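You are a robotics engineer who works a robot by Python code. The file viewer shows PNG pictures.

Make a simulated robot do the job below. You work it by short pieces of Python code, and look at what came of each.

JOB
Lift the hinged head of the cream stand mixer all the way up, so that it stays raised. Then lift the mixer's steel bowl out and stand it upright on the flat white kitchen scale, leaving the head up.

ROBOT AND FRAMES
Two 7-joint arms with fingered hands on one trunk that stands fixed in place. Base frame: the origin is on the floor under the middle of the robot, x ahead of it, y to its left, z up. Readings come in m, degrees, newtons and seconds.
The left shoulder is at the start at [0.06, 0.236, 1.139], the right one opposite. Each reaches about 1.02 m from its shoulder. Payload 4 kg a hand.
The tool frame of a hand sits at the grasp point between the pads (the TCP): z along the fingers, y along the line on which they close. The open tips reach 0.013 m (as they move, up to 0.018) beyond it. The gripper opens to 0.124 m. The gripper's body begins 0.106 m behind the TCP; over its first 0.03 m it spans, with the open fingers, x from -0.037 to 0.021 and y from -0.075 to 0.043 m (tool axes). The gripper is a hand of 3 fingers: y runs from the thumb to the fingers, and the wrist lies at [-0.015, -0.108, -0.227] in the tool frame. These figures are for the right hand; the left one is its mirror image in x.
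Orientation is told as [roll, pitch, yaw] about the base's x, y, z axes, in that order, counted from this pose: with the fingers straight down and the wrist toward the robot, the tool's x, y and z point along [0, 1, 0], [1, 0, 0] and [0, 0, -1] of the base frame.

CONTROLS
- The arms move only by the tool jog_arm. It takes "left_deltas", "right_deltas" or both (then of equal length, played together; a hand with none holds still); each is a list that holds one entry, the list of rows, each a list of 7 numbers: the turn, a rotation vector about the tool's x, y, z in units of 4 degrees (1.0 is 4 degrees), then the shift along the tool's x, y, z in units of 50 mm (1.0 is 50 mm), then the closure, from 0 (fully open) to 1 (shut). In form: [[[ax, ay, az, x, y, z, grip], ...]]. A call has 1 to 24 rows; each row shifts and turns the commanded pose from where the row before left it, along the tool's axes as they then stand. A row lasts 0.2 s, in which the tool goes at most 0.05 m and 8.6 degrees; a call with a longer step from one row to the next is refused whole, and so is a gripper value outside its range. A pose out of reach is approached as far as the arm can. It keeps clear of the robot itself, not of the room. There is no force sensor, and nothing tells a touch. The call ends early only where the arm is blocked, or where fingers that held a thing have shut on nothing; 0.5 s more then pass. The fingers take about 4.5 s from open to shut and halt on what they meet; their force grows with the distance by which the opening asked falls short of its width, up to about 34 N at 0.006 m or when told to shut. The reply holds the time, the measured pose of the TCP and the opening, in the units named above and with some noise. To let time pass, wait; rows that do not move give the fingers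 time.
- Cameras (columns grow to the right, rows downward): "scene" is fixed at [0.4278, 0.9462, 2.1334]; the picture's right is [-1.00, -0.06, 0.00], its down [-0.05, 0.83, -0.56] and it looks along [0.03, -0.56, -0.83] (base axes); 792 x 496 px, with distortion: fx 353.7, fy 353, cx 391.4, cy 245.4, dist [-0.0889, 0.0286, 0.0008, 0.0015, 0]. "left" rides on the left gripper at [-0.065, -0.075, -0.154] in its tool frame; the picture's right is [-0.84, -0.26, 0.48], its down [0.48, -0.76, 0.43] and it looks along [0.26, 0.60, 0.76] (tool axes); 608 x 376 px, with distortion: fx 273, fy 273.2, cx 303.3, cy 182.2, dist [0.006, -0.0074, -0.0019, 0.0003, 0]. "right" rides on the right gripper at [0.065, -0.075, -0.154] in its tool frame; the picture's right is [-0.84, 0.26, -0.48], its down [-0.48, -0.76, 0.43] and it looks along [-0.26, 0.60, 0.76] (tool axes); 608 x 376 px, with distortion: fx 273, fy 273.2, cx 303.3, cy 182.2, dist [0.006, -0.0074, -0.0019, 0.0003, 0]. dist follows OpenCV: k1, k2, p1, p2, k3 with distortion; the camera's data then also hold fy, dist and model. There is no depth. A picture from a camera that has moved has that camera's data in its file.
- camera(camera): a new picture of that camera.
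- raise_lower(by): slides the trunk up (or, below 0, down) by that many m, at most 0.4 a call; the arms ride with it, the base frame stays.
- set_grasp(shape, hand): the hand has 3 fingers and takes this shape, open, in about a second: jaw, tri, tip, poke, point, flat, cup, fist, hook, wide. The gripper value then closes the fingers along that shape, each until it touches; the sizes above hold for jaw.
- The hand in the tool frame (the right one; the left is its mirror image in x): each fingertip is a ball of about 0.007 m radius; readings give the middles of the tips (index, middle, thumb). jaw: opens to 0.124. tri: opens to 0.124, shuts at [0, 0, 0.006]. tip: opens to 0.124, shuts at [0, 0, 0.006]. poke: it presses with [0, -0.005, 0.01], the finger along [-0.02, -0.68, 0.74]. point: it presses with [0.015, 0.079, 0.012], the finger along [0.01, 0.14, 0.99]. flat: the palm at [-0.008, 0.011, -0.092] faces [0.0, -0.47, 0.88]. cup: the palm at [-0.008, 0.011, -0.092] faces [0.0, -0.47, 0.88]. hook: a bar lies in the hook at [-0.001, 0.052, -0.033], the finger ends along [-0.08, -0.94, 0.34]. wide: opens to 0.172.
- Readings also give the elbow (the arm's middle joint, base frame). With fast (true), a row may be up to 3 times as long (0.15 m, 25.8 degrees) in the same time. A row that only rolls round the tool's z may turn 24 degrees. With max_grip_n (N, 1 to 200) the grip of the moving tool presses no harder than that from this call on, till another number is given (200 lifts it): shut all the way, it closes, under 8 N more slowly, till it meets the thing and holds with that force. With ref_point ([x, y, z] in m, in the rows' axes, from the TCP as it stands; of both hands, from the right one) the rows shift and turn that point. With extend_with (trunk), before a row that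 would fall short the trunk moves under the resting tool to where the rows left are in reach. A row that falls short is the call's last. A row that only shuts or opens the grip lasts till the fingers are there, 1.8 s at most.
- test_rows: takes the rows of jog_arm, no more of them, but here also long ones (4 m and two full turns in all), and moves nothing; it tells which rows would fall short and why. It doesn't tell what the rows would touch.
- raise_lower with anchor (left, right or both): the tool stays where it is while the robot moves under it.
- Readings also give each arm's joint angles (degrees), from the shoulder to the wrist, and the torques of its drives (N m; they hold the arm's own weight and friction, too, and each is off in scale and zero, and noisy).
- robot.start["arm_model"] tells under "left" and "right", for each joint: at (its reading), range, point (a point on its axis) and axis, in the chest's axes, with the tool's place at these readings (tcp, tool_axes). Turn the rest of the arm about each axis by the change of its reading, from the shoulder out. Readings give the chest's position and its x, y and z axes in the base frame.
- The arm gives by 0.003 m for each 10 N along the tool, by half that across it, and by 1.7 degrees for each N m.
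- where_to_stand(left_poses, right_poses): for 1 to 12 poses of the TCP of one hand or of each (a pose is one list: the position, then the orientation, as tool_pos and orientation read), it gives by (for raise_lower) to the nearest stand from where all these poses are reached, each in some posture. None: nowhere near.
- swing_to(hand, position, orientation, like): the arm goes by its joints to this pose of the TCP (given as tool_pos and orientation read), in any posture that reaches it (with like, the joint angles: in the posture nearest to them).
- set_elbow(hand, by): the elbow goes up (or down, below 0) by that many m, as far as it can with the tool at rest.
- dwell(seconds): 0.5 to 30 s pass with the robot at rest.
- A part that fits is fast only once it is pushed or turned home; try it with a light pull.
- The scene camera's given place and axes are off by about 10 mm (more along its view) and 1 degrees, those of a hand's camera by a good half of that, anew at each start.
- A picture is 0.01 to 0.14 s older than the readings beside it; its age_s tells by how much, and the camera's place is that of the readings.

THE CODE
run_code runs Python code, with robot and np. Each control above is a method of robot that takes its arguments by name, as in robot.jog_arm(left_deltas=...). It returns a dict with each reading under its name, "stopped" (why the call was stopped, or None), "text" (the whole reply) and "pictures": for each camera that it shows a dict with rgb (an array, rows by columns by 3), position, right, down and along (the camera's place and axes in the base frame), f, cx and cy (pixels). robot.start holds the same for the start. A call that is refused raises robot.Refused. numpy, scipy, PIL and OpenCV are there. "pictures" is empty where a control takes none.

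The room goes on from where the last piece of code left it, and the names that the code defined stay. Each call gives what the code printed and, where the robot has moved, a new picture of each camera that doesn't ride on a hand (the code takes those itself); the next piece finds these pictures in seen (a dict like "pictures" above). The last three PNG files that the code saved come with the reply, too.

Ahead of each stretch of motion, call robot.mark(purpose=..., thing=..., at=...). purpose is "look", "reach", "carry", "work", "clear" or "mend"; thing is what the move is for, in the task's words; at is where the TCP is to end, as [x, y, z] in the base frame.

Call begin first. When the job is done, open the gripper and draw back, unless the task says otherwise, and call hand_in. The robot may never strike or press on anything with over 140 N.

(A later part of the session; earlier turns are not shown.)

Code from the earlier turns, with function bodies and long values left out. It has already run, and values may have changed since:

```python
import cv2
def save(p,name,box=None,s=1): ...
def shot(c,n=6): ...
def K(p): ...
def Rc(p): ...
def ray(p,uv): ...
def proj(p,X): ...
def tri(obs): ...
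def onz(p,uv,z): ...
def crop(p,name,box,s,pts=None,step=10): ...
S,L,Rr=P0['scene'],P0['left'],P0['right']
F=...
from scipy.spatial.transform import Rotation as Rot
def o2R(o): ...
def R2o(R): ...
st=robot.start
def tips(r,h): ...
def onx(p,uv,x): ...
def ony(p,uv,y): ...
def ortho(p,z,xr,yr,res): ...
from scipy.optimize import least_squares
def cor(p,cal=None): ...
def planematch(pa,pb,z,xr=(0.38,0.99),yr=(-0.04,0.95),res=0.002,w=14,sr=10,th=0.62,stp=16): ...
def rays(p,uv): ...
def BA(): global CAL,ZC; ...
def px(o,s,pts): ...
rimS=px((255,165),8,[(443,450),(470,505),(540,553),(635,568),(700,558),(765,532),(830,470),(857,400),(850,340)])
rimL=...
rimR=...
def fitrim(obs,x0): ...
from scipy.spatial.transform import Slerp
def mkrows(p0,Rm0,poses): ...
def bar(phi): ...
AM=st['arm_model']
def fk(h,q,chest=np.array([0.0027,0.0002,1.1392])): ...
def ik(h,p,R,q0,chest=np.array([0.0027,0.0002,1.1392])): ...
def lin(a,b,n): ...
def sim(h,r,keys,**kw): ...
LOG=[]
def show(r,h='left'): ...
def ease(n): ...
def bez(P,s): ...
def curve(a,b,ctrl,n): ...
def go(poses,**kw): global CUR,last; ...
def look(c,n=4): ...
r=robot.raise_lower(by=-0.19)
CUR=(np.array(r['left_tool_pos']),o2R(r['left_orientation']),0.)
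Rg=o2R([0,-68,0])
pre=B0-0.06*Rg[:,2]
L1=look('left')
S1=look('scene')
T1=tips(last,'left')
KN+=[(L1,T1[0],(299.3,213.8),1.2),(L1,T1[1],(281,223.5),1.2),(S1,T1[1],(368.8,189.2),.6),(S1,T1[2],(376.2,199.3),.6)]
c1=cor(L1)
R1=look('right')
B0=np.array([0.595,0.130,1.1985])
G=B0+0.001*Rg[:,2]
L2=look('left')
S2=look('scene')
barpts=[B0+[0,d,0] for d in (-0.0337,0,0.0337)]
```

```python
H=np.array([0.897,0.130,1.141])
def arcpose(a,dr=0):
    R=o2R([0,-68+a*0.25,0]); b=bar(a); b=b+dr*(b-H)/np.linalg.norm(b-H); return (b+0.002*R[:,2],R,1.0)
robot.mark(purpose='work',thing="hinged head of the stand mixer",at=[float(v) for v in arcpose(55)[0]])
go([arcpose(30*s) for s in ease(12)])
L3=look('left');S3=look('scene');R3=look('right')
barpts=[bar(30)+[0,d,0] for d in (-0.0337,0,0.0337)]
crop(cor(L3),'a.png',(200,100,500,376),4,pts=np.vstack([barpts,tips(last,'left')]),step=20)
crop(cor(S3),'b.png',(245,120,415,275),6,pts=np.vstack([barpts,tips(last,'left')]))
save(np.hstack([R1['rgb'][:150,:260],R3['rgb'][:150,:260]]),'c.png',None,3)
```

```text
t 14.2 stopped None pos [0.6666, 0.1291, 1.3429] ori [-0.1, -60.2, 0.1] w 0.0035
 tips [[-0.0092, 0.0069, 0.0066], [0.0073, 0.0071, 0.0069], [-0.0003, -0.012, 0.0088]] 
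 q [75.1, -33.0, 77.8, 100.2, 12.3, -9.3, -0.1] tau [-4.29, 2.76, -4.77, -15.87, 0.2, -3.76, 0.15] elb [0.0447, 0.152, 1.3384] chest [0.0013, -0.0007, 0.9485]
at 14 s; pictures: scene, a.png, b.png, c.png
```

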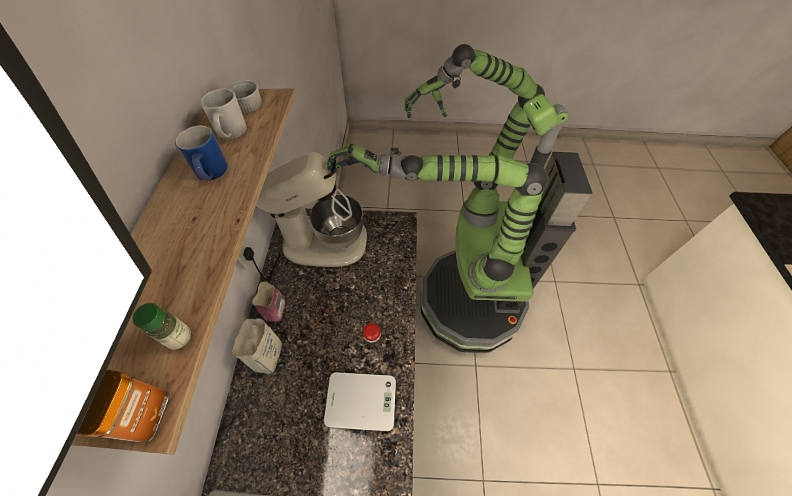

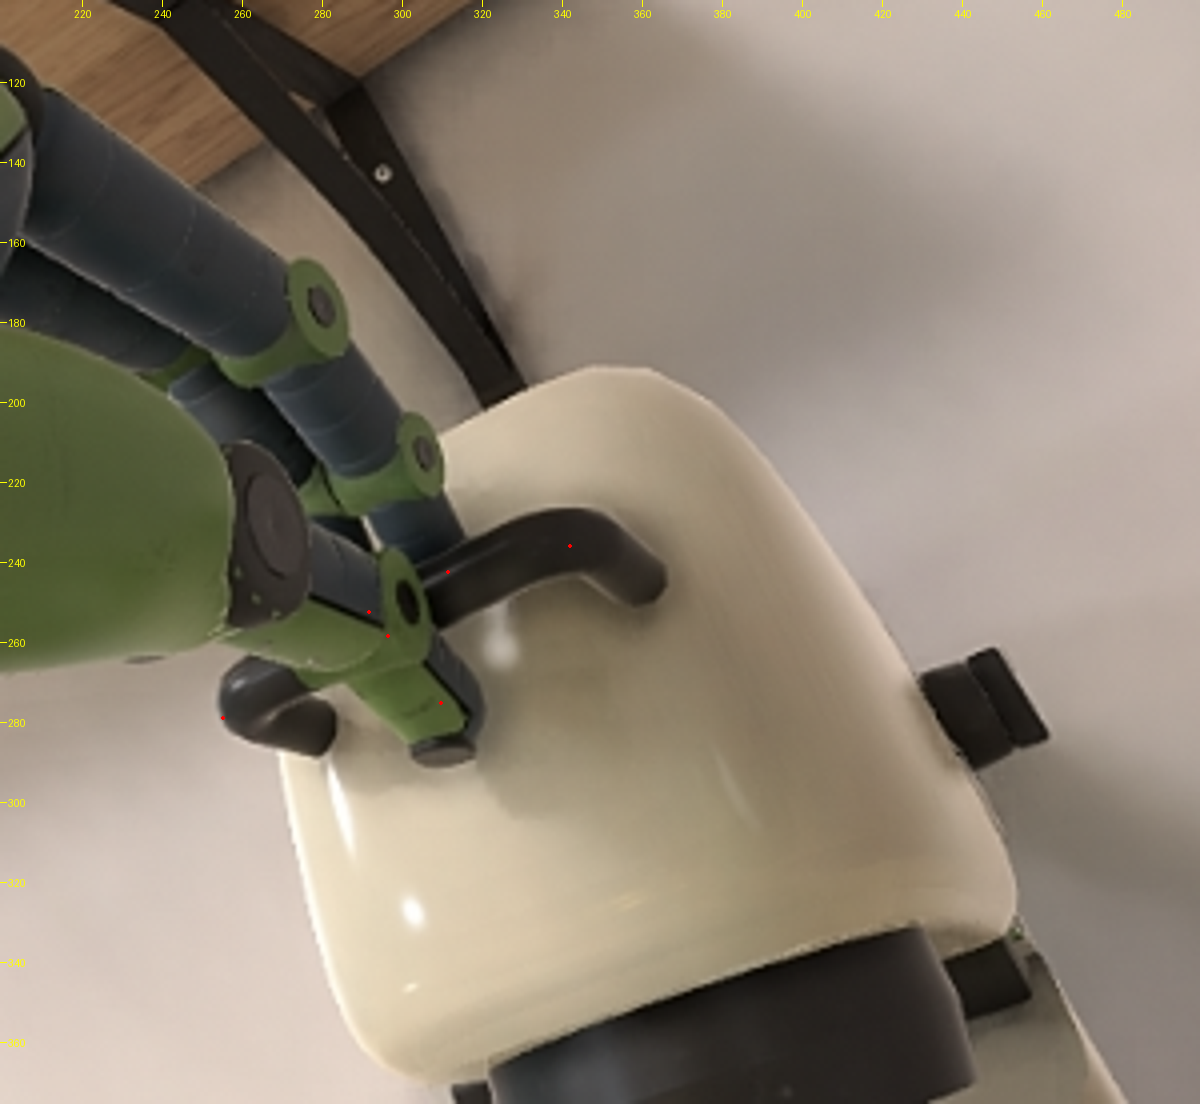

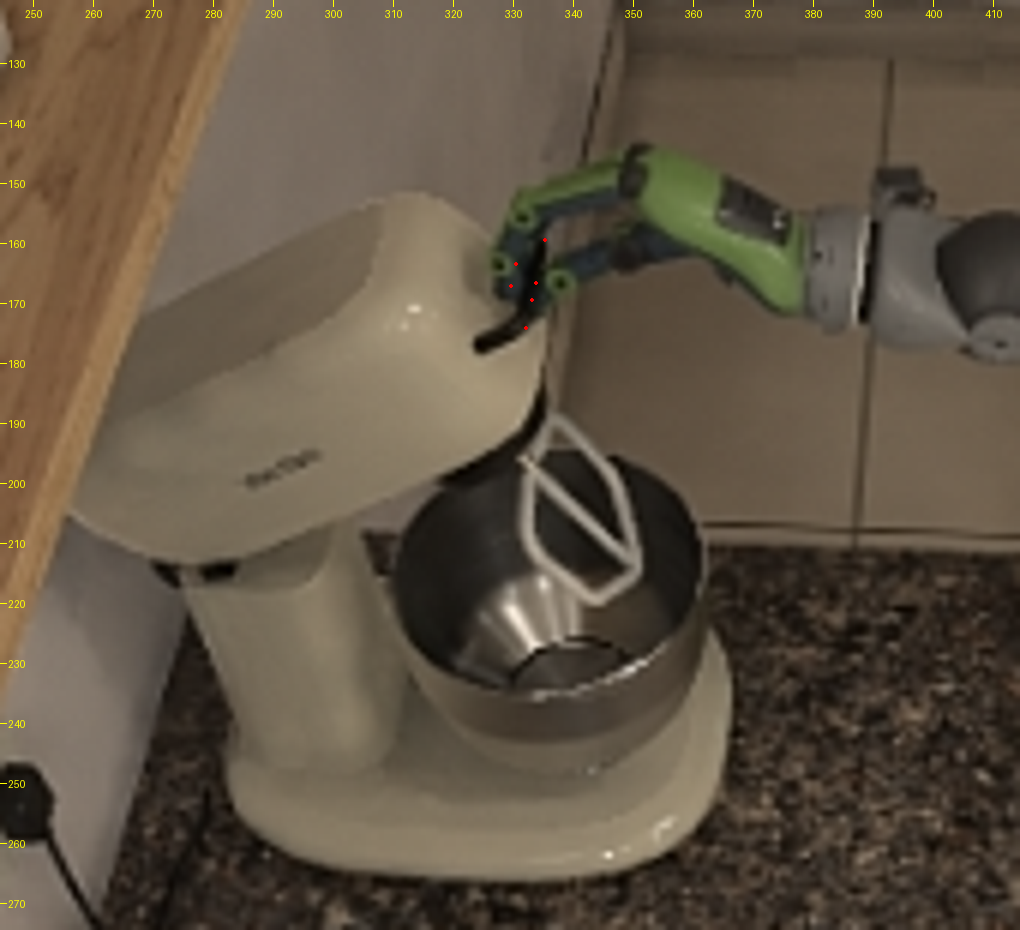

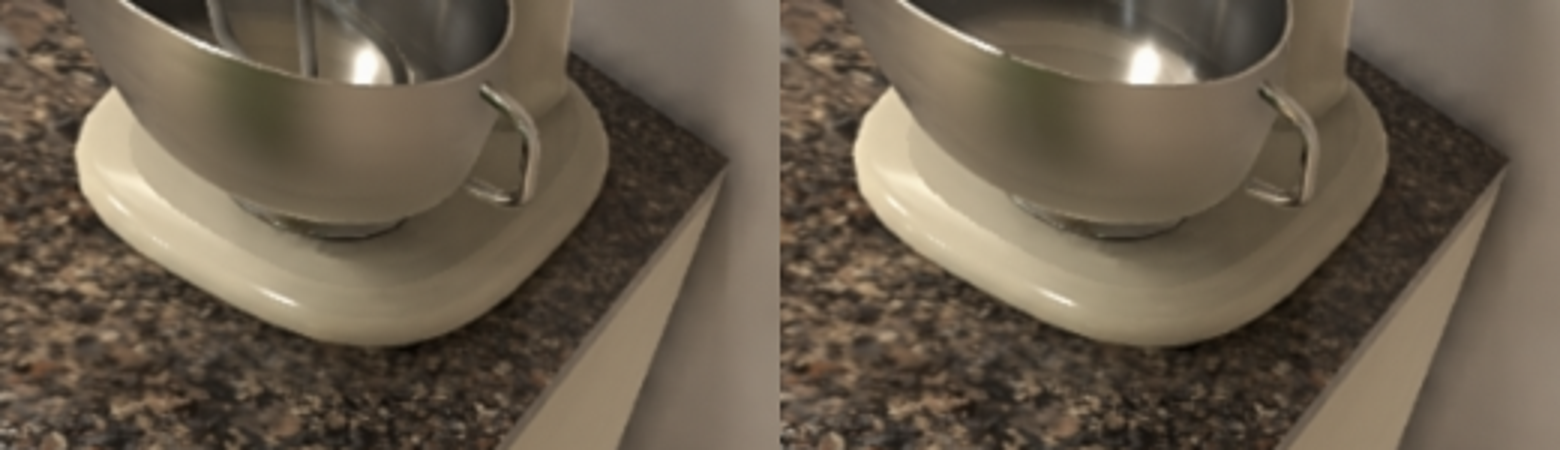

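```python
def rh(x): return np.r_[proj(cor(S),[x[0],0.130+x[2],x[1]])[0]-(276,215.6),proj(cor(L3),[x[0],0.130-x[2],x[1]])[0]-(453.5,332.5)]
s=least_squares(rh,[0.897,1.141,0.05]);print(s.x,s.fun)
def jac(q,h='left'):
    m=AM[h];R=np.eye(3);t=np.zeros(3);pts=[];ax=[]
    for i in range(7):
        p=np.array(m['point'][i]);a=np.array(m['axis'][i]);a/=np.linalg.norm(a)
        pts.append(R@p+t);ax.append(R@a)
        Ri=Rot.from_rotvec(a*np.radians(q[i]-m['at'][i])).as_matrix()
        t=R@(p-Ri@p)+t;R=R@Ri
    tcp=R@np.array(m['tcp'])+t;pts=np.array(pts);ax=np.array(ax)
    J=lambda X,n: np.array([np.cross(ax[i],X-pts[i]) if i<n else np.zeros(3) for i in range(7)])
    Gm=np.array([J(pts[3],3)[:,2],J(pts[5],5)[:,2],J(pts[6],6)[:,2]]).T*9.81
    return J(tcp,7),Gm
free=[st,r,LOG[0]]
A=np.vstack([jac(x['left_joint angles'])[1] for x in free]);b=np.concatenate([x['left_joint torques'] for x in free])
MS=np.linalg.lstsq(A,b,rcond=None)[0];print(MS,(A@MS-b).round(2))
def force(x):
    J,Gm=jac(x['left_joint angles']);w=np.array([1,1,1,1,3,3,3.])
    return np.linalg.lstsq(J*w[:,None],(np.array(x['left_joint torques'])-Gm@MS)*w,rcond=None)[0]
for x in LOG: print(force(x))
```

```text
[0.8977 1.1402 0.0492] [-0.0069 -0.0212  0.0064  0.0022]
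[3.7411 0.5513 1.7893] [ 0.08 -0.11 -0.14  0.09  0.01 -0.02  0.    0.48  0.24  0.19 -0.22 -0.03  0.09  0.    0.31 -0.51  0.06  0.07  0.08 -0.02 -0.07]
[ 0.8942 -0.4115 -0.0877]
[-1.1408  1.8536  8.0502]
[ 0.6667  1.1158 10.3163]
at 14 s; pictures: none, as the robot has not moved
```

```python
def rep(a):
    b=bar(a);n=(b-H)/np.linalg.norm(b-H);t=np.array([n[2],0,-n[0]]);f=force(last);e=np.array(last['left_tool_pos'])-CUR[0]
    print('>>> a',a,'Ft %.1f Fr %.1f et %.1f er %.1f'%(f@t,f@n,e@t*1000,e@n*1000));return f@t,e@t
ang=45
go([arcpose(30+15*s) for s in ease(6)]); ft,et=rep(ang)
while 3<ft<16 and ang<57 and not last['stopped']:
    go([arcpose(ang+1.25),arcpose(ang+2.5)]); ang+=2.5; ft,et=rep(ang)
L4=look('left');S4=look('scene');R4=look('right')
barpts=[bar(ang)+[0,d,0] for d in (-0.0337,0,0.0337)]
crop(cor(L4),'a.png',(0,0,608,376),2,pts=np.vstack([barpts,tips(last,'left')]),step=50)
crop(cor(S4),'b.png',(245,110,415,275),6,pts=np.vstack([barpts,tips(last,'left')]))
```

```text
t 15.7 stopped None pos [0.7281, 0.13, 1.3942] ori [0.4, -56.5, -0.2] w 0.0015
 tips [[-0.0092, 0.0069, 0.0066], [0.0067, 0.0058, 0.0075], [-0.0016, -0.0123, 0.0084]] 
 q [94.4, -32.4, 91.6, 78.9, 12.3, 5.5, 0.0] tau [-6.99, 10.2, -5.71, -17.72, 0.01, -4.9, 0.15] elb [0.116, 0.1516, 1.3364] chest [0.0027, 0.0001, 0.9478]
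>>> a 45 Ft 6.0 Fr 14.0 et 2.0 er -1.2
t 16.6 stopped None pos [0.7378, 0.1302, 1.401] ori [0.4, -55.4, 0.1] w 0.0016
 tips [[-0.0092, 0.0069, 0.0066], [0.0064, 0.0064, 0.0063], [-0.0014, -0.0123, 0.0084]] 
 q [98.3, -33.0, 94.2, 74.6, 12.7, 8.6, 0.2] tau [-8.66, 10.72, -4.52, -17.97, 0.23, -4.49, 0.25] elb [0.131, 0.1513, 1.3324] chest [0.0028, 0.0003, 0.9479]
>>> a 47.5 Ft 3.1 Fr 14.7 et 0.5 er -0.7
t 17.7 stopped None pos [0.7479, 0.1302, 1.4072] ori [0.5, -54.7, -0.4] w 0.0032
 tips [[-0.0088, 0.0056, 0.0056], [0.0084, 0.0058, 0.0056], [0.0012, -0.0131, 0.0078]] 
 q [102.3, -33.1, 97.4, 70.6, 13.1, 11.1, -0.2] tau [-6.57, 13.32, -6.4, -20.05, 0.14, -6.45, 0.23] elb [0.1444, 0.1514, 1.3328] chest [0.0001, -0.0001, 0.9476]
>>> a 50.0 Ft 15.5 Fr 14.4 et -1.1 er -0.5
t 18.4 stopped None pos [0.758, 0.1289, 1.4104] ori [0.4, -54.2, -0.1] w 0.005
 tips [[-0.0081, 0.0039, 0.0055], [0.0085, 0.004, 0.0046], [0.0012, -0.0158, 0.0074]] 
 q [105.9, -34.1, 99.5, 66.9, 13.7, 13.5, 0.0] tau [-5.54, 16.33, -7.93, -22.89, 0.08, -8.65, 0.25] elb [0.1602, 0.1504, 1.326] chest [-0.0002, -0.0001, 0.9475]
>>> a 52.5 Ft 26.8 Fr 16.9 et -4.0 er -2.5
at 18 s; pictures: scene, a.png, b.png
```

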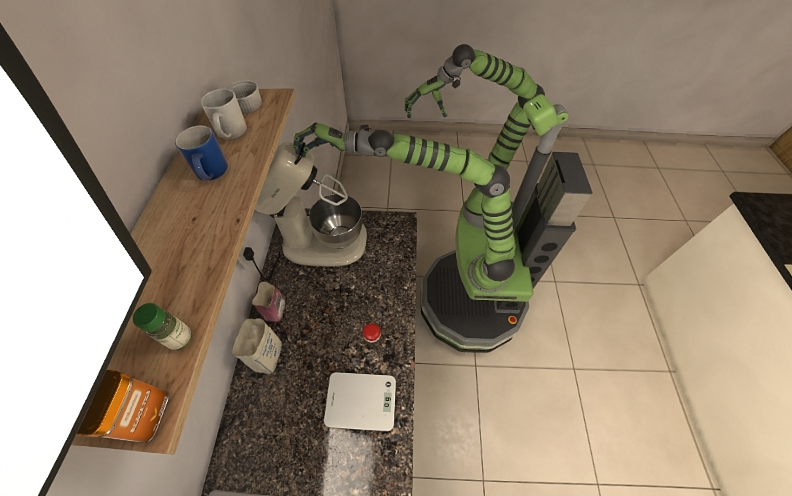

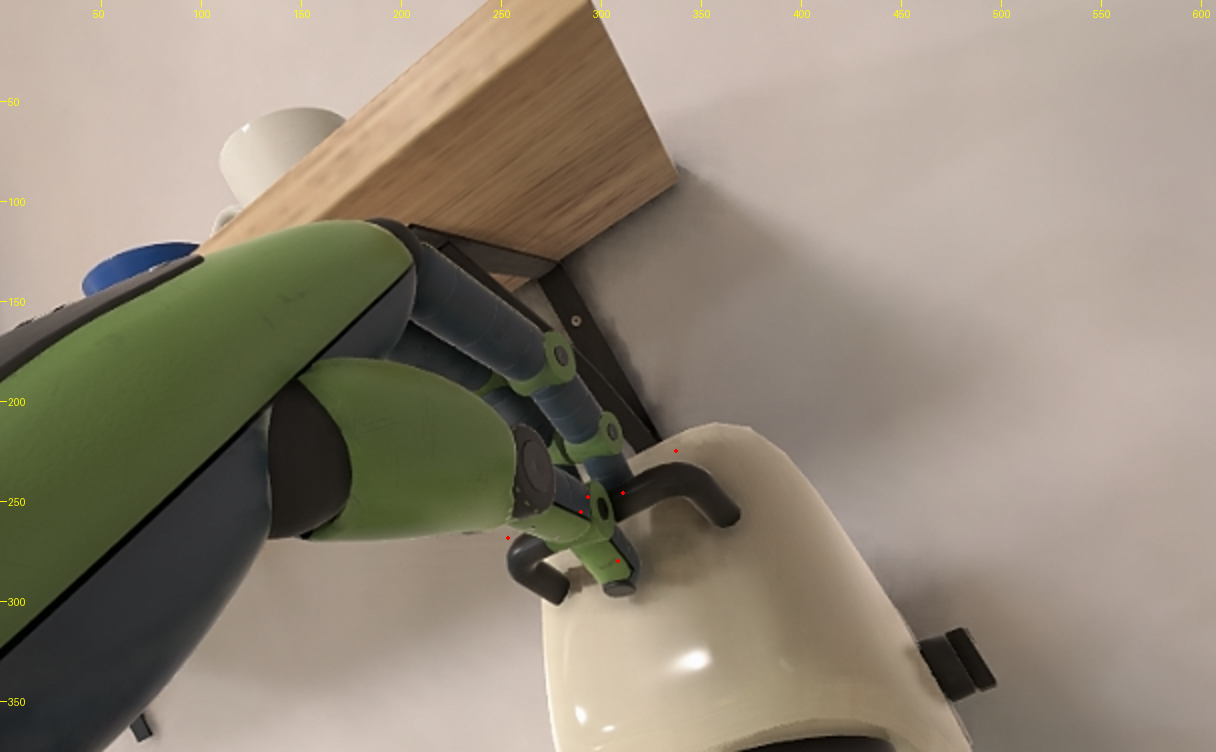

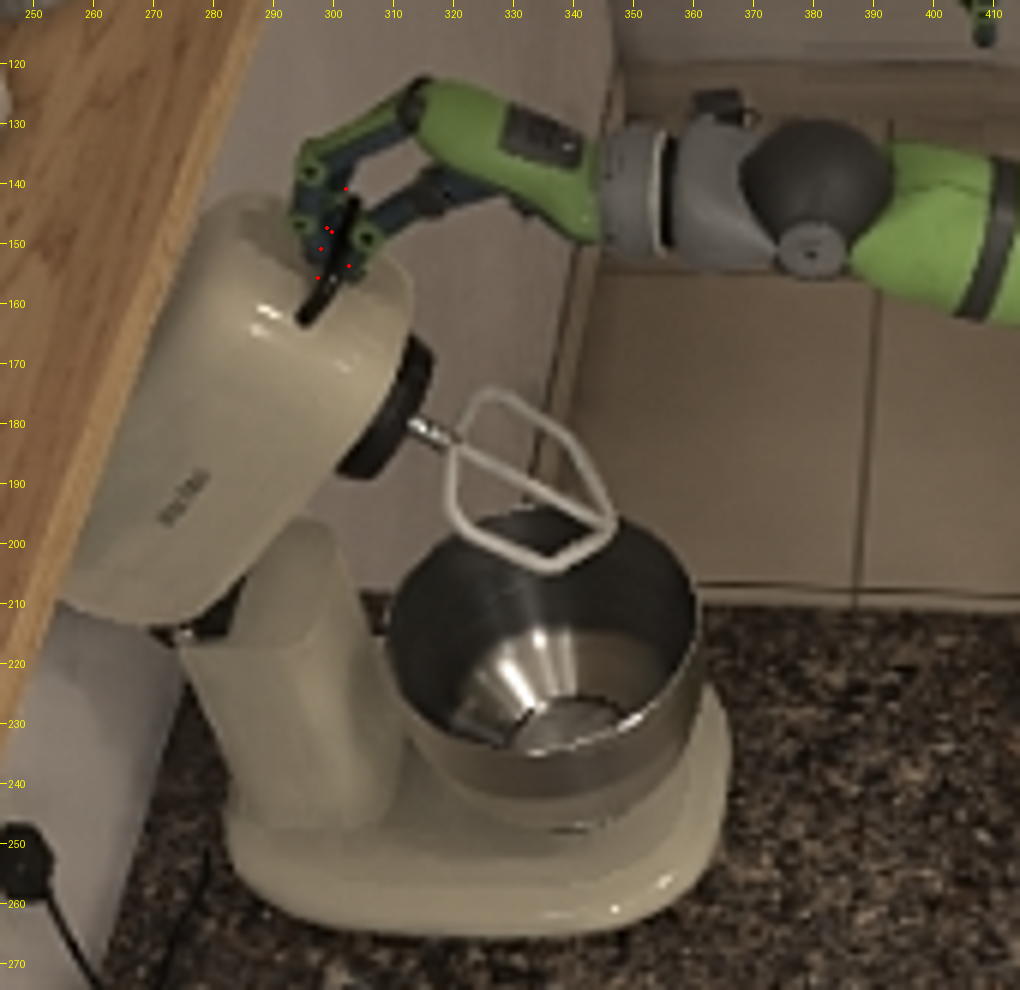

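```python
def dif(a,b): 
    ga=cv2.cvtColor(a,cv2.COLOR_RGB2GRAY);gb=cv2.cvtColor(b,cv2.COLOR_RGB2GRAY);return np.dstack([ga,gb,gb])
save(dif(R3['rgb'],R4['rgb'])[:150,:260],'a.png',None,4.5)
save(dif(S3['rgb'],S4['rgb'])[180:280,250:390],'b.png',None,8)
print(tri([(cor(S4),(295,162.5)),(cor(L4),(279,296))]))
for p,uv in [(S,(349.5,204.6)),(S3,(324.3,177)),(S4,(295,162.5))]:
    X=ony(cor(p),uv,0.1645);d=X-[0.8977,0,1.1402];print(X,np.degrees(np.arctan2(d[2],-d[0])),np.hypot(d[0],d[2]))
for p,uv in [(S3,(350.5,214)),(S4,(346.5,197))]:
    X=ony(cor(p),uv,0.13);d=X-[0.8977,0,1.1402];print('beater tip',X,np.degrees(np.arctan2(d[2],-d[0])),np.hypot(d[0],d[2]))
```

```text
(array([0.7723, 0.1644, 1.3874]), [array([0.2, 0.3]), array([ 0.3, -1.5])])
[0.624  0.1645 1.1976] 11.83884536759796 0.27962293197745797
[0.6912 0.1645 1.3293] 42.471896744268 0.2799831730617015
[0.7726 0.1645 1.3888] 63.27983061317954 0.2782813502837247
beater tip [0.6342 0.13   1.1022] -8.209876700389788 0.2661961759352789
beater tip [0.6389 0.13   1.1974] 12.462963285902552 0.265082896286077
at 18 s; pictures: a.png, b.png
```

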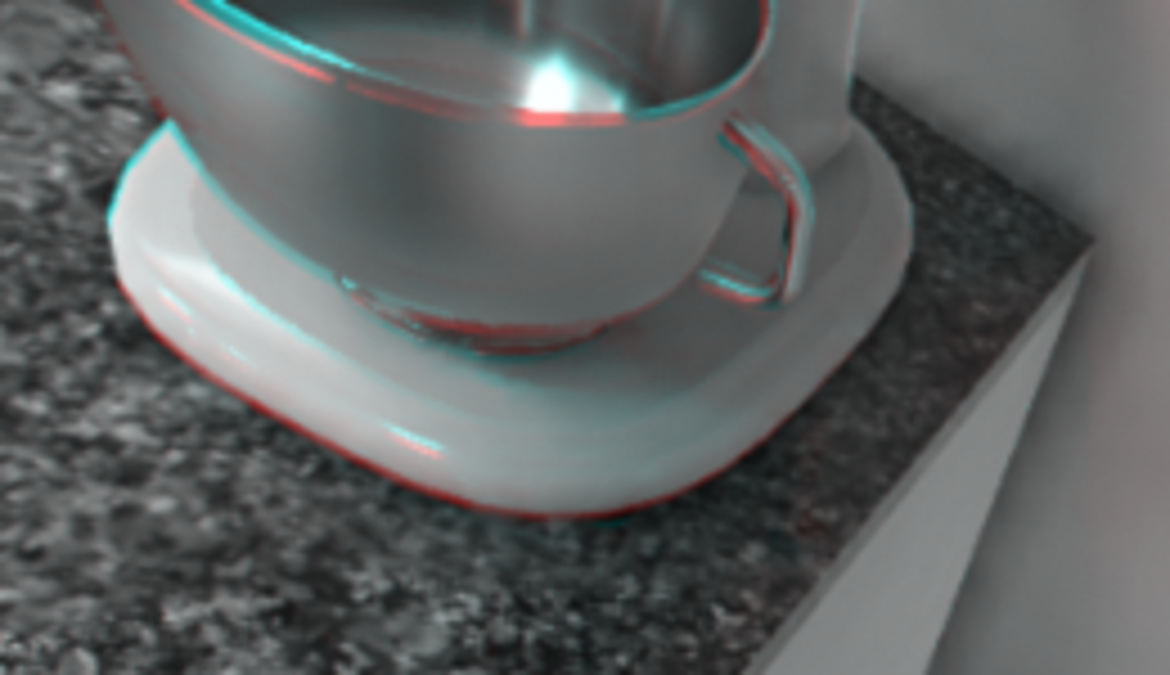

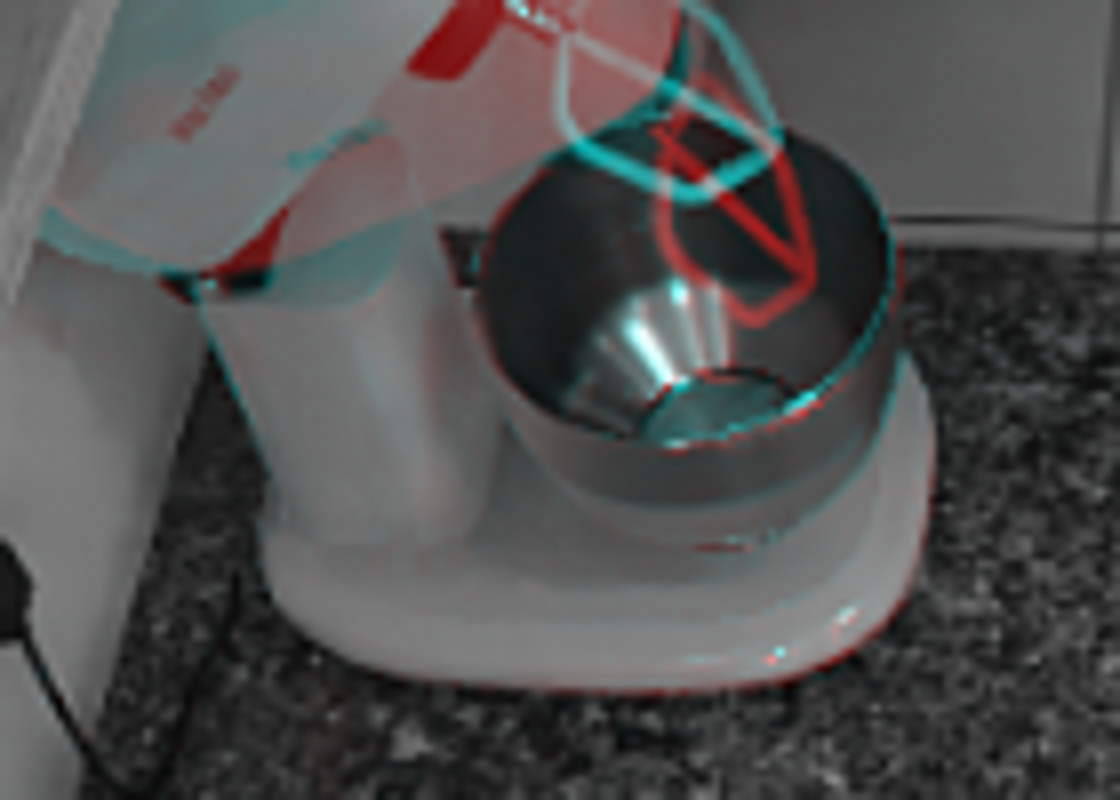

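```python
p_rel=arcpose(49.3,-0.002)
robot.mark(purpose='clear',thing="hinged head of the stand mixer",at=[float(v) for v in p_rel[0]-0.06*p_rel[1][:,2]])
go([arcpose(51.5),arcpose(50.3,-0.001),p_rel,(p_rel[0],p_rel[1],0.76)]); rep(49.3)
L5=look('left');S5=look('scene');R5=look('right')
save(dif(R3['rgb'],R5['rgb'])[:150,:260],'a.png',None,3)
barpts=[bar(50)+[0,d,0] for d in (-0.0337,0,0.0337)]
crop(cor(L5),'b.png',(200,150,520,376),3,pts=np.vstack([barpts,tips(last,'left')]),step=50)
crop(cor(S5),'c.png',(245,110,415,275),6,pts=np.vstack([barpts,tips(last,'left')]))
r2=LOG[1];Rt=o2R(r2['left_orientation']);pt=np.array(r2['left_tool_pos'])
for n,p,uv,dy in [('MCP',S2,(379,185.5),.02),('PIP',S2,(360.5,189.5),.018),('DIP',S2,(355,195),.017),('iPIP',L2,(280,175),-.019),('iDIP',L2,(305.5,213),-.017),('tIP',S2,(363.2,197.8),.007),('tIP',L2,(301,251),-.008),('tMP',L2,(268,229),-.012)]:
    print(n,Rt.T@(ony(cor(p),uv,pt[1]+dy)-pt))
```

```text
t 20.6 stopped None pos [0.7459, 0.1293, 1.4059] ori [-0.2, -55.7, 0.0] w 0.0306
 tips [[-0.009, 0.0218, 0.0051], [0.0088, 0.0217, 0.0058], [-0.0001, -0.0228, 0.0077]] 
 q [101.6, -32.8, 97.2, 72.0, 13.1, 9.2, -0.3] tau [-4.71, 7.57, -2.18, -9.29, 0.04, -1.13, 0.05] elb [0.14, 0.1589, 1.33] chest [-0.0002, 0.0, 0.9477]
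>>> a 49.3 Ft 0.1 Fr -0.3 et 0.3 er 1.3
MCP [ 0.0203  0.0478 -0.1041]
PIP [ 0.0181  0.0487 -0.0365]
DIP [ 0.017   0.0291 -0.0058]
iPIP [-0.0189  0.0377 -0.0364]
iDIP [-0.017   0.0218 -0.0087]
tIP [ 0.0071 -0.0031 -0.0203]
tIP [-0.008  -0.0026 -0.0121]
tMP [-0.0118 -0.0027 -0.0522]
at 21 s; pictures: scene, a.png, b.png, c.png
```

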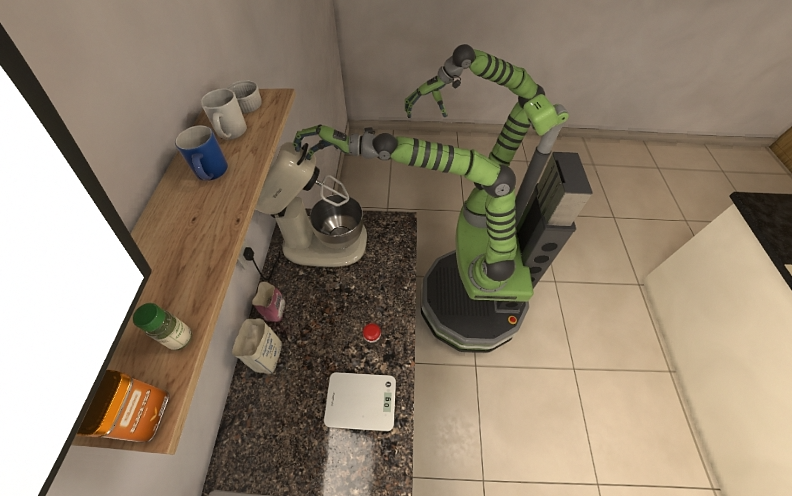

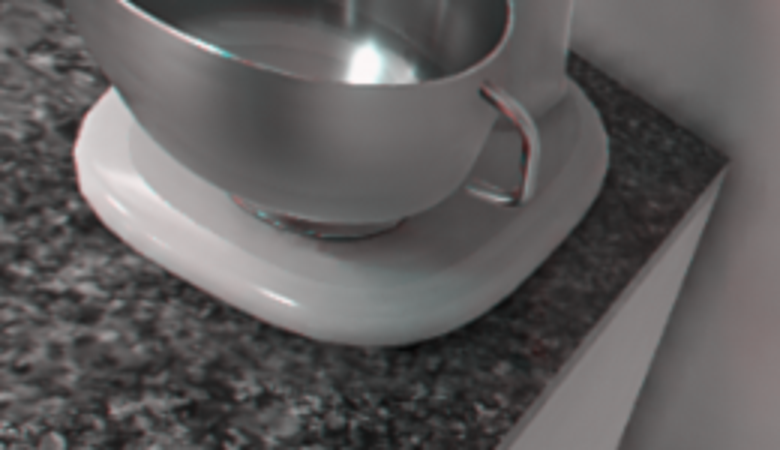

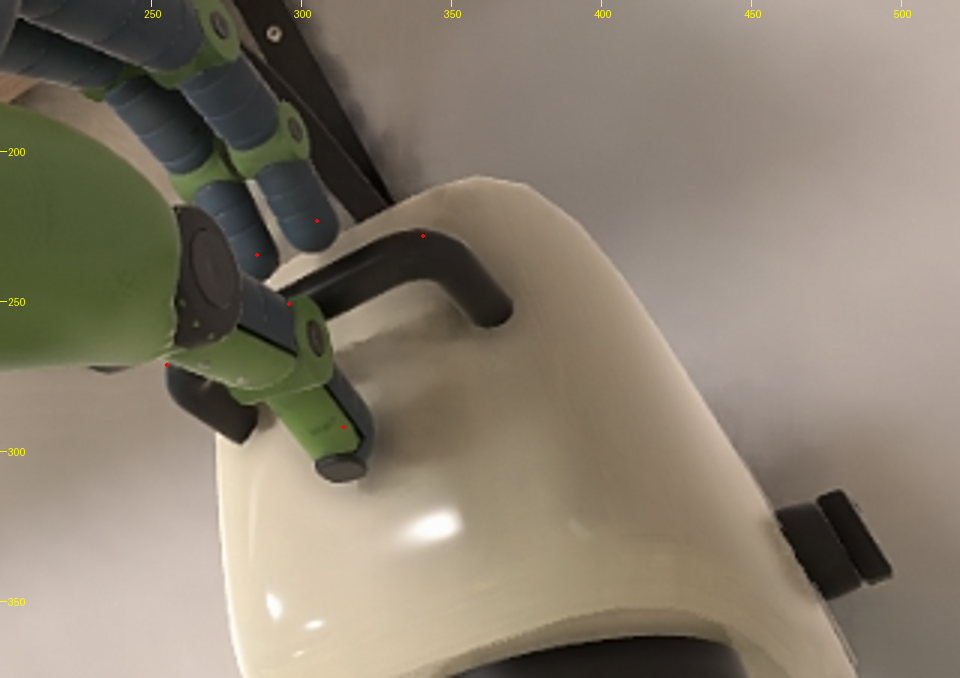

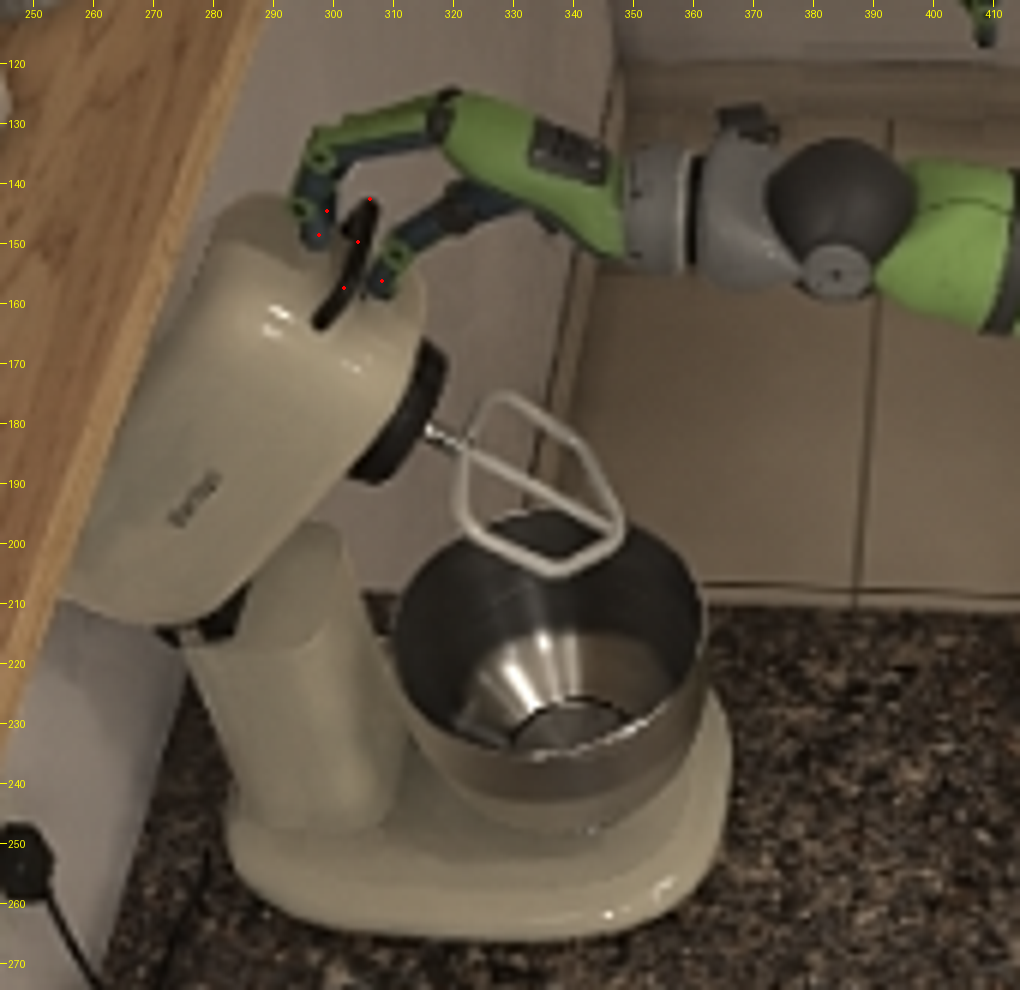

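```python
X=ony(cor(S5),(297.7,163.3),0.1645);d=X-[0.8977,0,1.1402];print('head',np.degrees(np.arctan2(d[2],-d[0]))-11.84)
cS,cL,cR=cor(S),cor(L),cor(Rr)
rimR5=px((0,0),3,[(122,3),(170,33),(225,55),(290,74),(360,84),(430,84),(480,68),(508,35),(510,5)])
rimS5=px((245,110),6,[(395,625),(405,580),(440,540),(530,511),(660,535),(700,590)])
RIM,e=fitrim([(cS,rimS),(cL,rimL),(cR,rimR),(cor(R5),rimR5),(cor(S5),rimS5)],[0.68,0.13,1.08,0.1]);print(RIM,e)
tipb=ony(cor(S5),(348,198),0.13);ax=np.array([np.sin(np.radians(50)),0,np.cos(np.radians(50))]);nb=np.cross(ax,[0,1,0])
BE=[]
for uv in [(348,198),(343,202),(337,204.5),(324,200.5),(321,195),(322,184),(328,175),(339,182.5)]:
    o,d=ray(cor(S5),uv);BE.append(o+d*((tipb-o)@nb)/(d@nb))
print(np.array(BE))
th=np.linspace(0,2*np.pi,60)
def circ(c,z,r): return np.c_[c[0]+r*np.cos(th),c[1]+r*np.sin(th),th*0+z]
crop(cor(R5),'a.png',(10,0,210,120),6)
crop(cor(R5),'b.png',(10,0,210,120),6,pts=np.vstack([circ(RIM,RIM[2],RIM[3]),circ(RIM,1.05,0.095),circ(RIM,1.0,0.08),circ(RIM,0.952,0.052)]))
```

```text
head 49.732822213491076
[0.6912 0.1305 1.1007 0.0993] 1.2871112900749186
[[0.6341 0.13   1.1923]
 [0.6469 0.1584 1.2031]
 [0.6628 0.1818 1.2164]
 [0.7006 0.1929 1.2482]
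 [0.7117 0.1774 1.2575]
 [0.7156 0.1307 1.2608]
 [0.7047 0.0785 1.2516]
 [0.6689 0.0842 1.2215]]
at 21 s; pictures: a.png, b.png
```

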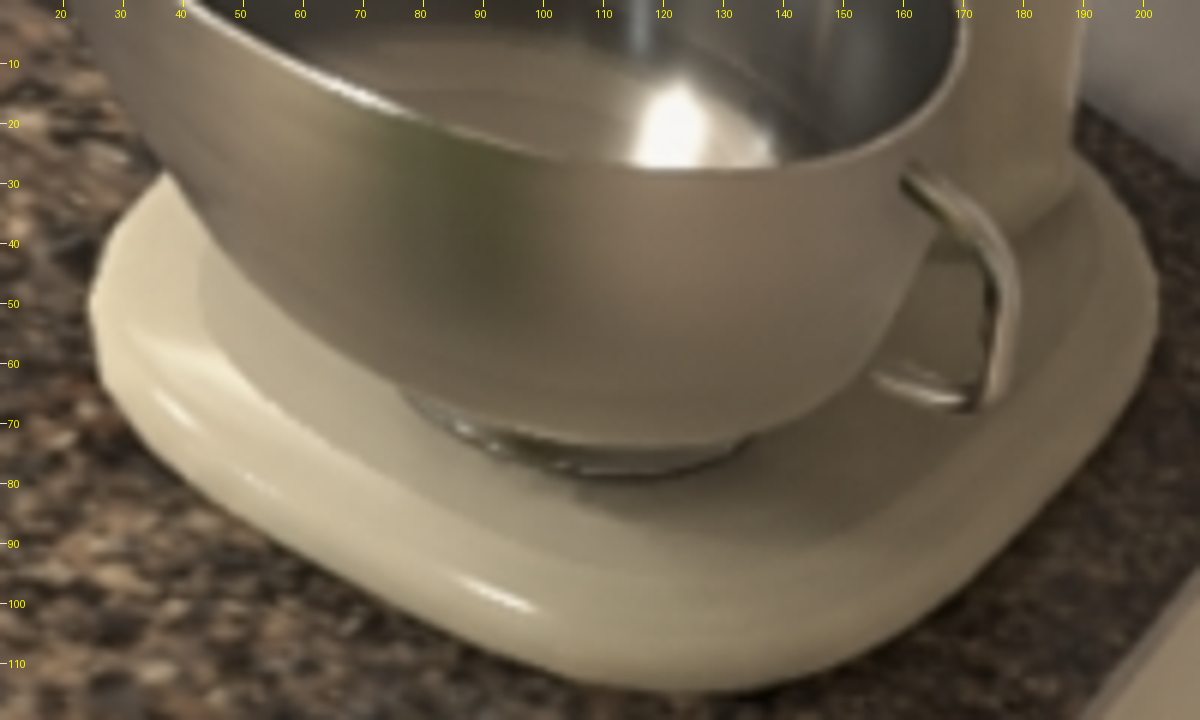

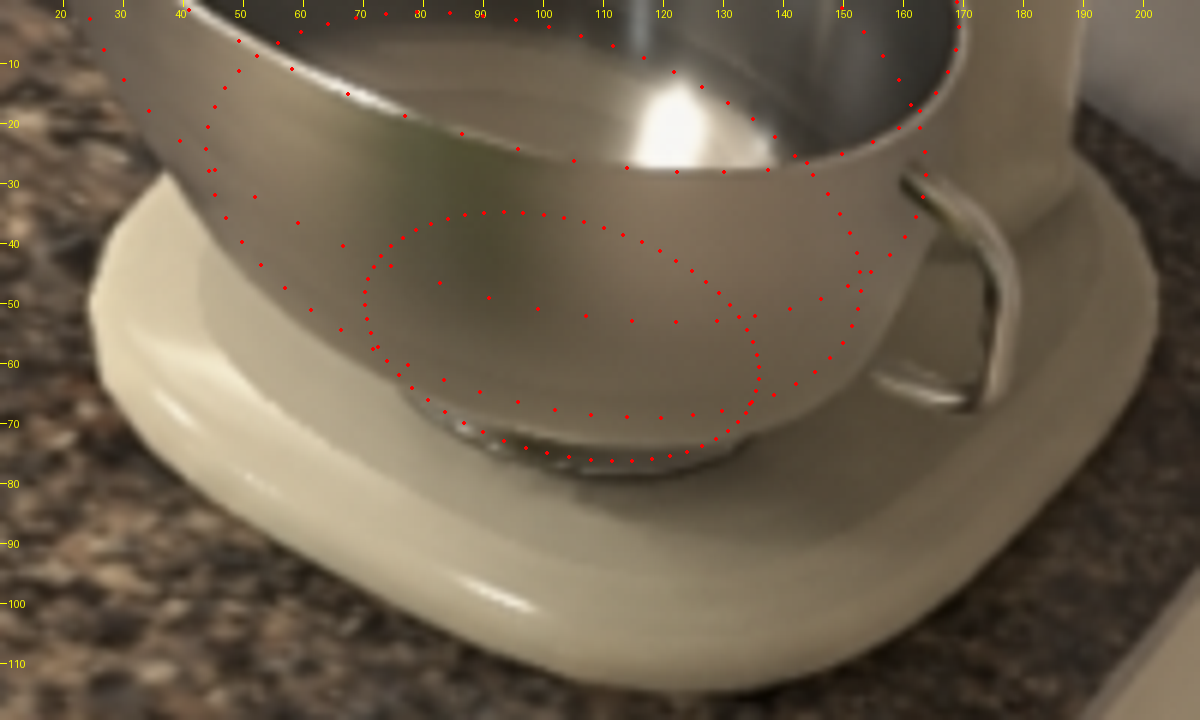

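```python
yaw=-50;u=np.array([np.cos(np.radians(yaw)),np.sin(np.radians(yaw)),0]);C=np.array([RIM[0],RIM[1],0])
Rb=o2R([0,-33,yaw]); Gb=C-0.099*u+[0,0,1.05]; preb=C-0.108*u+[0,0,1.128]
def seg(a,b,n=8): return np.linspace(a,b,n)
BEp=np.vstack([seg(BE[i],BE[i+1]) for i in range(5)]);BEp=np.vstack([BEp,BEp*[1,-1,1]+[0,0.26,0]])
hd=np.array([[x,y,z] for x in np.linspace(0.625,0.8,12) for y in np.linspace(0.07,0.19,9) for z in np.linspace(1.14,1.25,9)])
hd=H+Rot.from_euler('y',50,degrees=True).apply(hd-H)
def handpts(g):
    w=0.062*(1-g);P=[]
    for x in (-0.009,0.009): P+=[seg([x,0.007+w,0.005],[x,0.043+w*.7,-0.036]),seg([x,0.043+w*.7,-0.036],[x*1.5,0.045,-0.1])]
    P+=[seg([0,-0.008-w,0.007],[0,-w*.5,-0.055]),[[-0.065,-0.075,-0.154]]];return np.vstack(P)
def clear(poses,ob): return np.array([np.linalg.norm((p+handpts(g)@R.T)[:,None]-ob[None],axis=2).min() for p,R,g in poses]).round(3)
n=20;sl=Slerp([0,1],Rot.from_matrix([CUR[1],Rb]))
ctrl=[CUR[0],CUR[0]-0.13*CUR[1][:,2],np.array([0.53,0.27,1.36]),preb-0.03*u+[0,0,0.08],preb]
path=[(bez(ctrl,s),sl(min(1,s*s*(3-2*s))).as_matrix(),0.76-0.04*min(1,2*s)) for s in ease(n)]
print(clear(path,BEp),clear(path,hd));print(np.array([p for p,_,_ in path]).round(3)[::2]); print(np.linalg.norm(np.diff([p for p,_,_ in path],axis=0),axis=1).max())
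if clear(path,BEp).min()>0.03:
    robot.mark(purpose='reach',thing="mixer's steel bowl",at=[float(v) for v in Gb])
    go(path)
    L6=look('left');S6=look('scene');R6=look('right')
    crop(cor(L6),'a.png',(0,0,608,376),2,pts=np.vstack([circ(RIM,RIM[2],RIM[3]),tips(last,'left')]),step=50)
    crop(cor(S6),'b.png',(255,130,425,295),6,pts=np.vstack([circ(RIM,RIM[2],RIM[3]),tips(last,'left')]))
```

```text
[0.124 0.128 0.133 0.14  0.146 0.151 0.153 0.152 0.145 0.134 0.115 0.093 0.07  0.056 0.047 0.038 0.033 0.033 0.034 0.035] [0.018 0.026 0.039 0.054 0.069 0.083 0.098 0.1   0.102 0.107 0.115 0.117 0.121 0.129 0.139 0.145 0.15  0.153 0.155 0.156]
[[0.744 0.13  1.406]
 [0.723 0.132 1.417]
 [0.685 0.144 1.425]
 [0.641 0.17  1.412]
 [0.605 0.201 1.37 ]
 [0.59  0.224 1.306]
 [0.594 0.231 1.239]
 [0.606 0.226 1.183]
 [0.617 0.218 1.147]
 [0.621 0.214 1.13 ]]
0.03511694780182559
t 26.1 stopped None pos [0.6216, 0.2124, 1.1285] ori [0.0, -33.0, -50.1] w 0.0344
 tips [[-0.0077, 0.0239, 0.0043], [0.0089, 0.0236, 0.0056], [0.0016, -0.0253, 0.0074]] 
 q [19.5, 4.2, 16.1, 99.4, 53.4, 46.6, -90.2] tau [-4.44, -13.1, 4.27, -8.86, 0.73, 0.07, 0.01] elb [0.1249, 0.3842, 1.3143] chest [0.0007, 0.0005, 0.9471]
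at 26 s; pictures: scene, a.png, b.png
```

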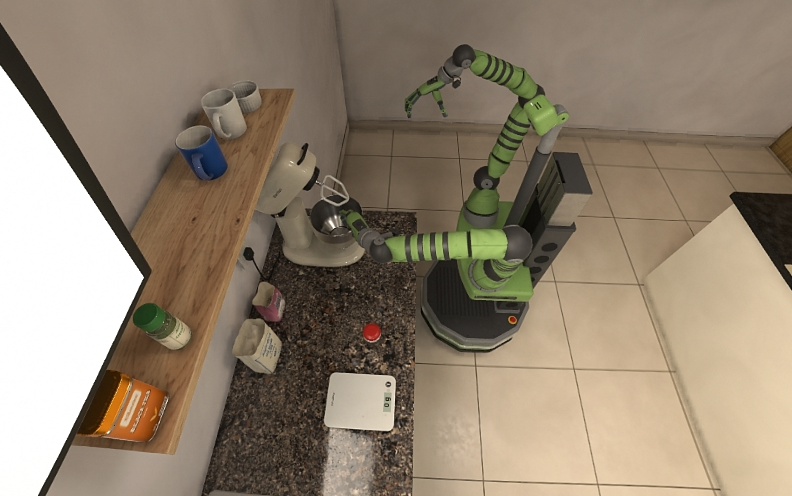

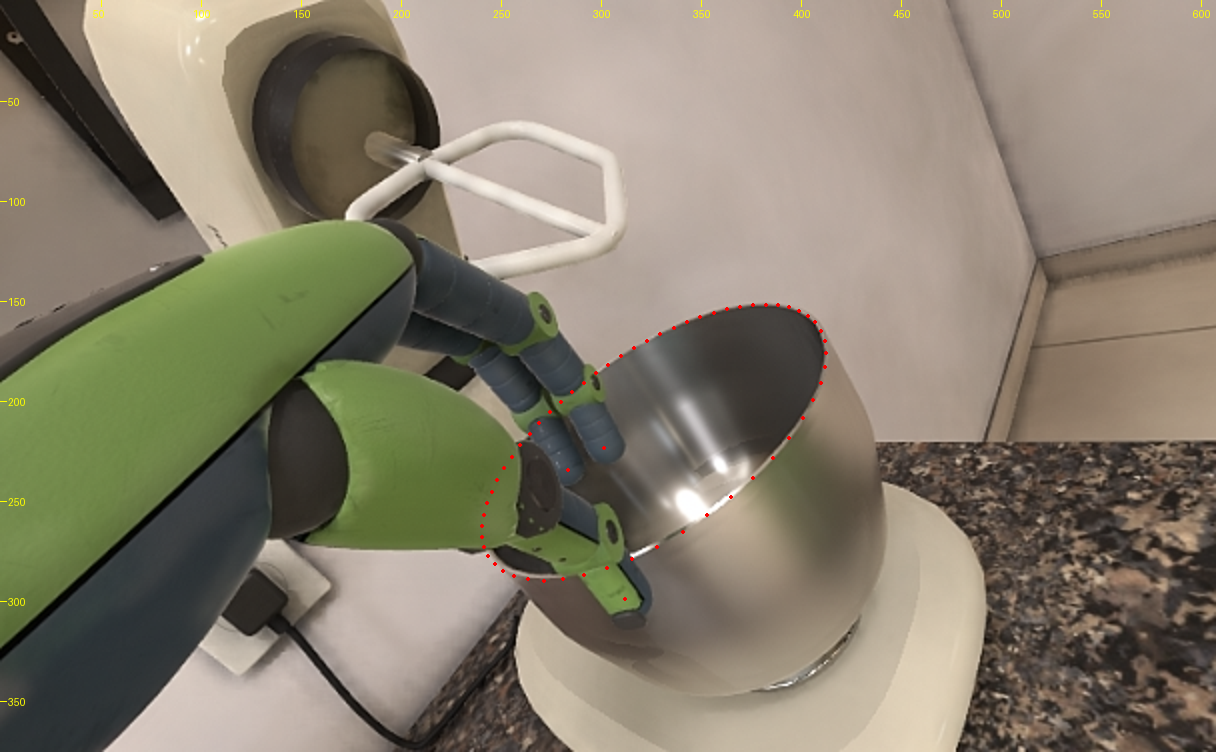

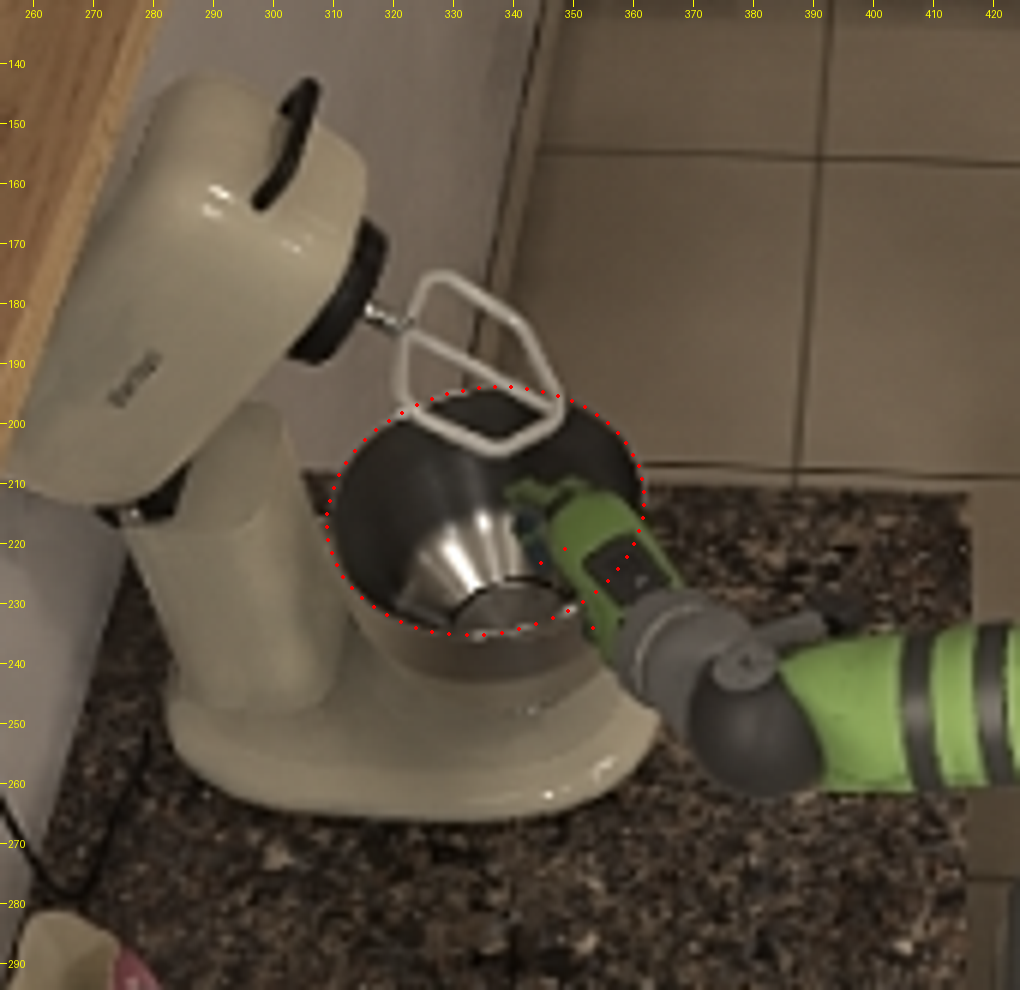

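```python
Gb=C-0.098*u+[0,0,1.047]
robot.mark(purpose='reach',thing="mixer's steel bowl",at=[float(v) for v in Gb])
go(curve(CUR,(Gb,Rb,0.78),[],6)+[(Gb,Rb,1.0)]); print(force(LOG[-2]),force(last))
L7=look('left');S7=look('scene');R7=look('right')
crop(cor(L7),'a.png',(150,60,520,376),3,pts=np.vstack([circ(RIM,RIM[2],RIM[3]),tips(last,'left')]),step=50)
save(dif(R6['rgb'],R7['rgb'])[:150,:260],'b.png',None,4)
```

```text
t 29.5 stopped None pos [0.6289, 0.2058, 1.0466] ori [-0.1, -32.6, -50.1] w 0.0015
 tips [[-0.0043, 0.0069, 0.0041], [0.0077, 0.0086, 0.005], [0.0029, -0.0049, 0.0068]] 
 q [21.3, 8.2, 15.8, 107.0, 62.0, 42.0, -104.8] tau [-5.58, -15.17, 4.94, -8.77, 0.83, 0.44, 0.08] elb [0.1537, 0.3915, 1.3053] chest [0.0008, 0.0005, 0.947]
[ 0.7975 -0.6282 -1.042 ] [ 0.7857 -1.0426  0.4485]
at 29 s; pictures: scene, a.png, b.png
```

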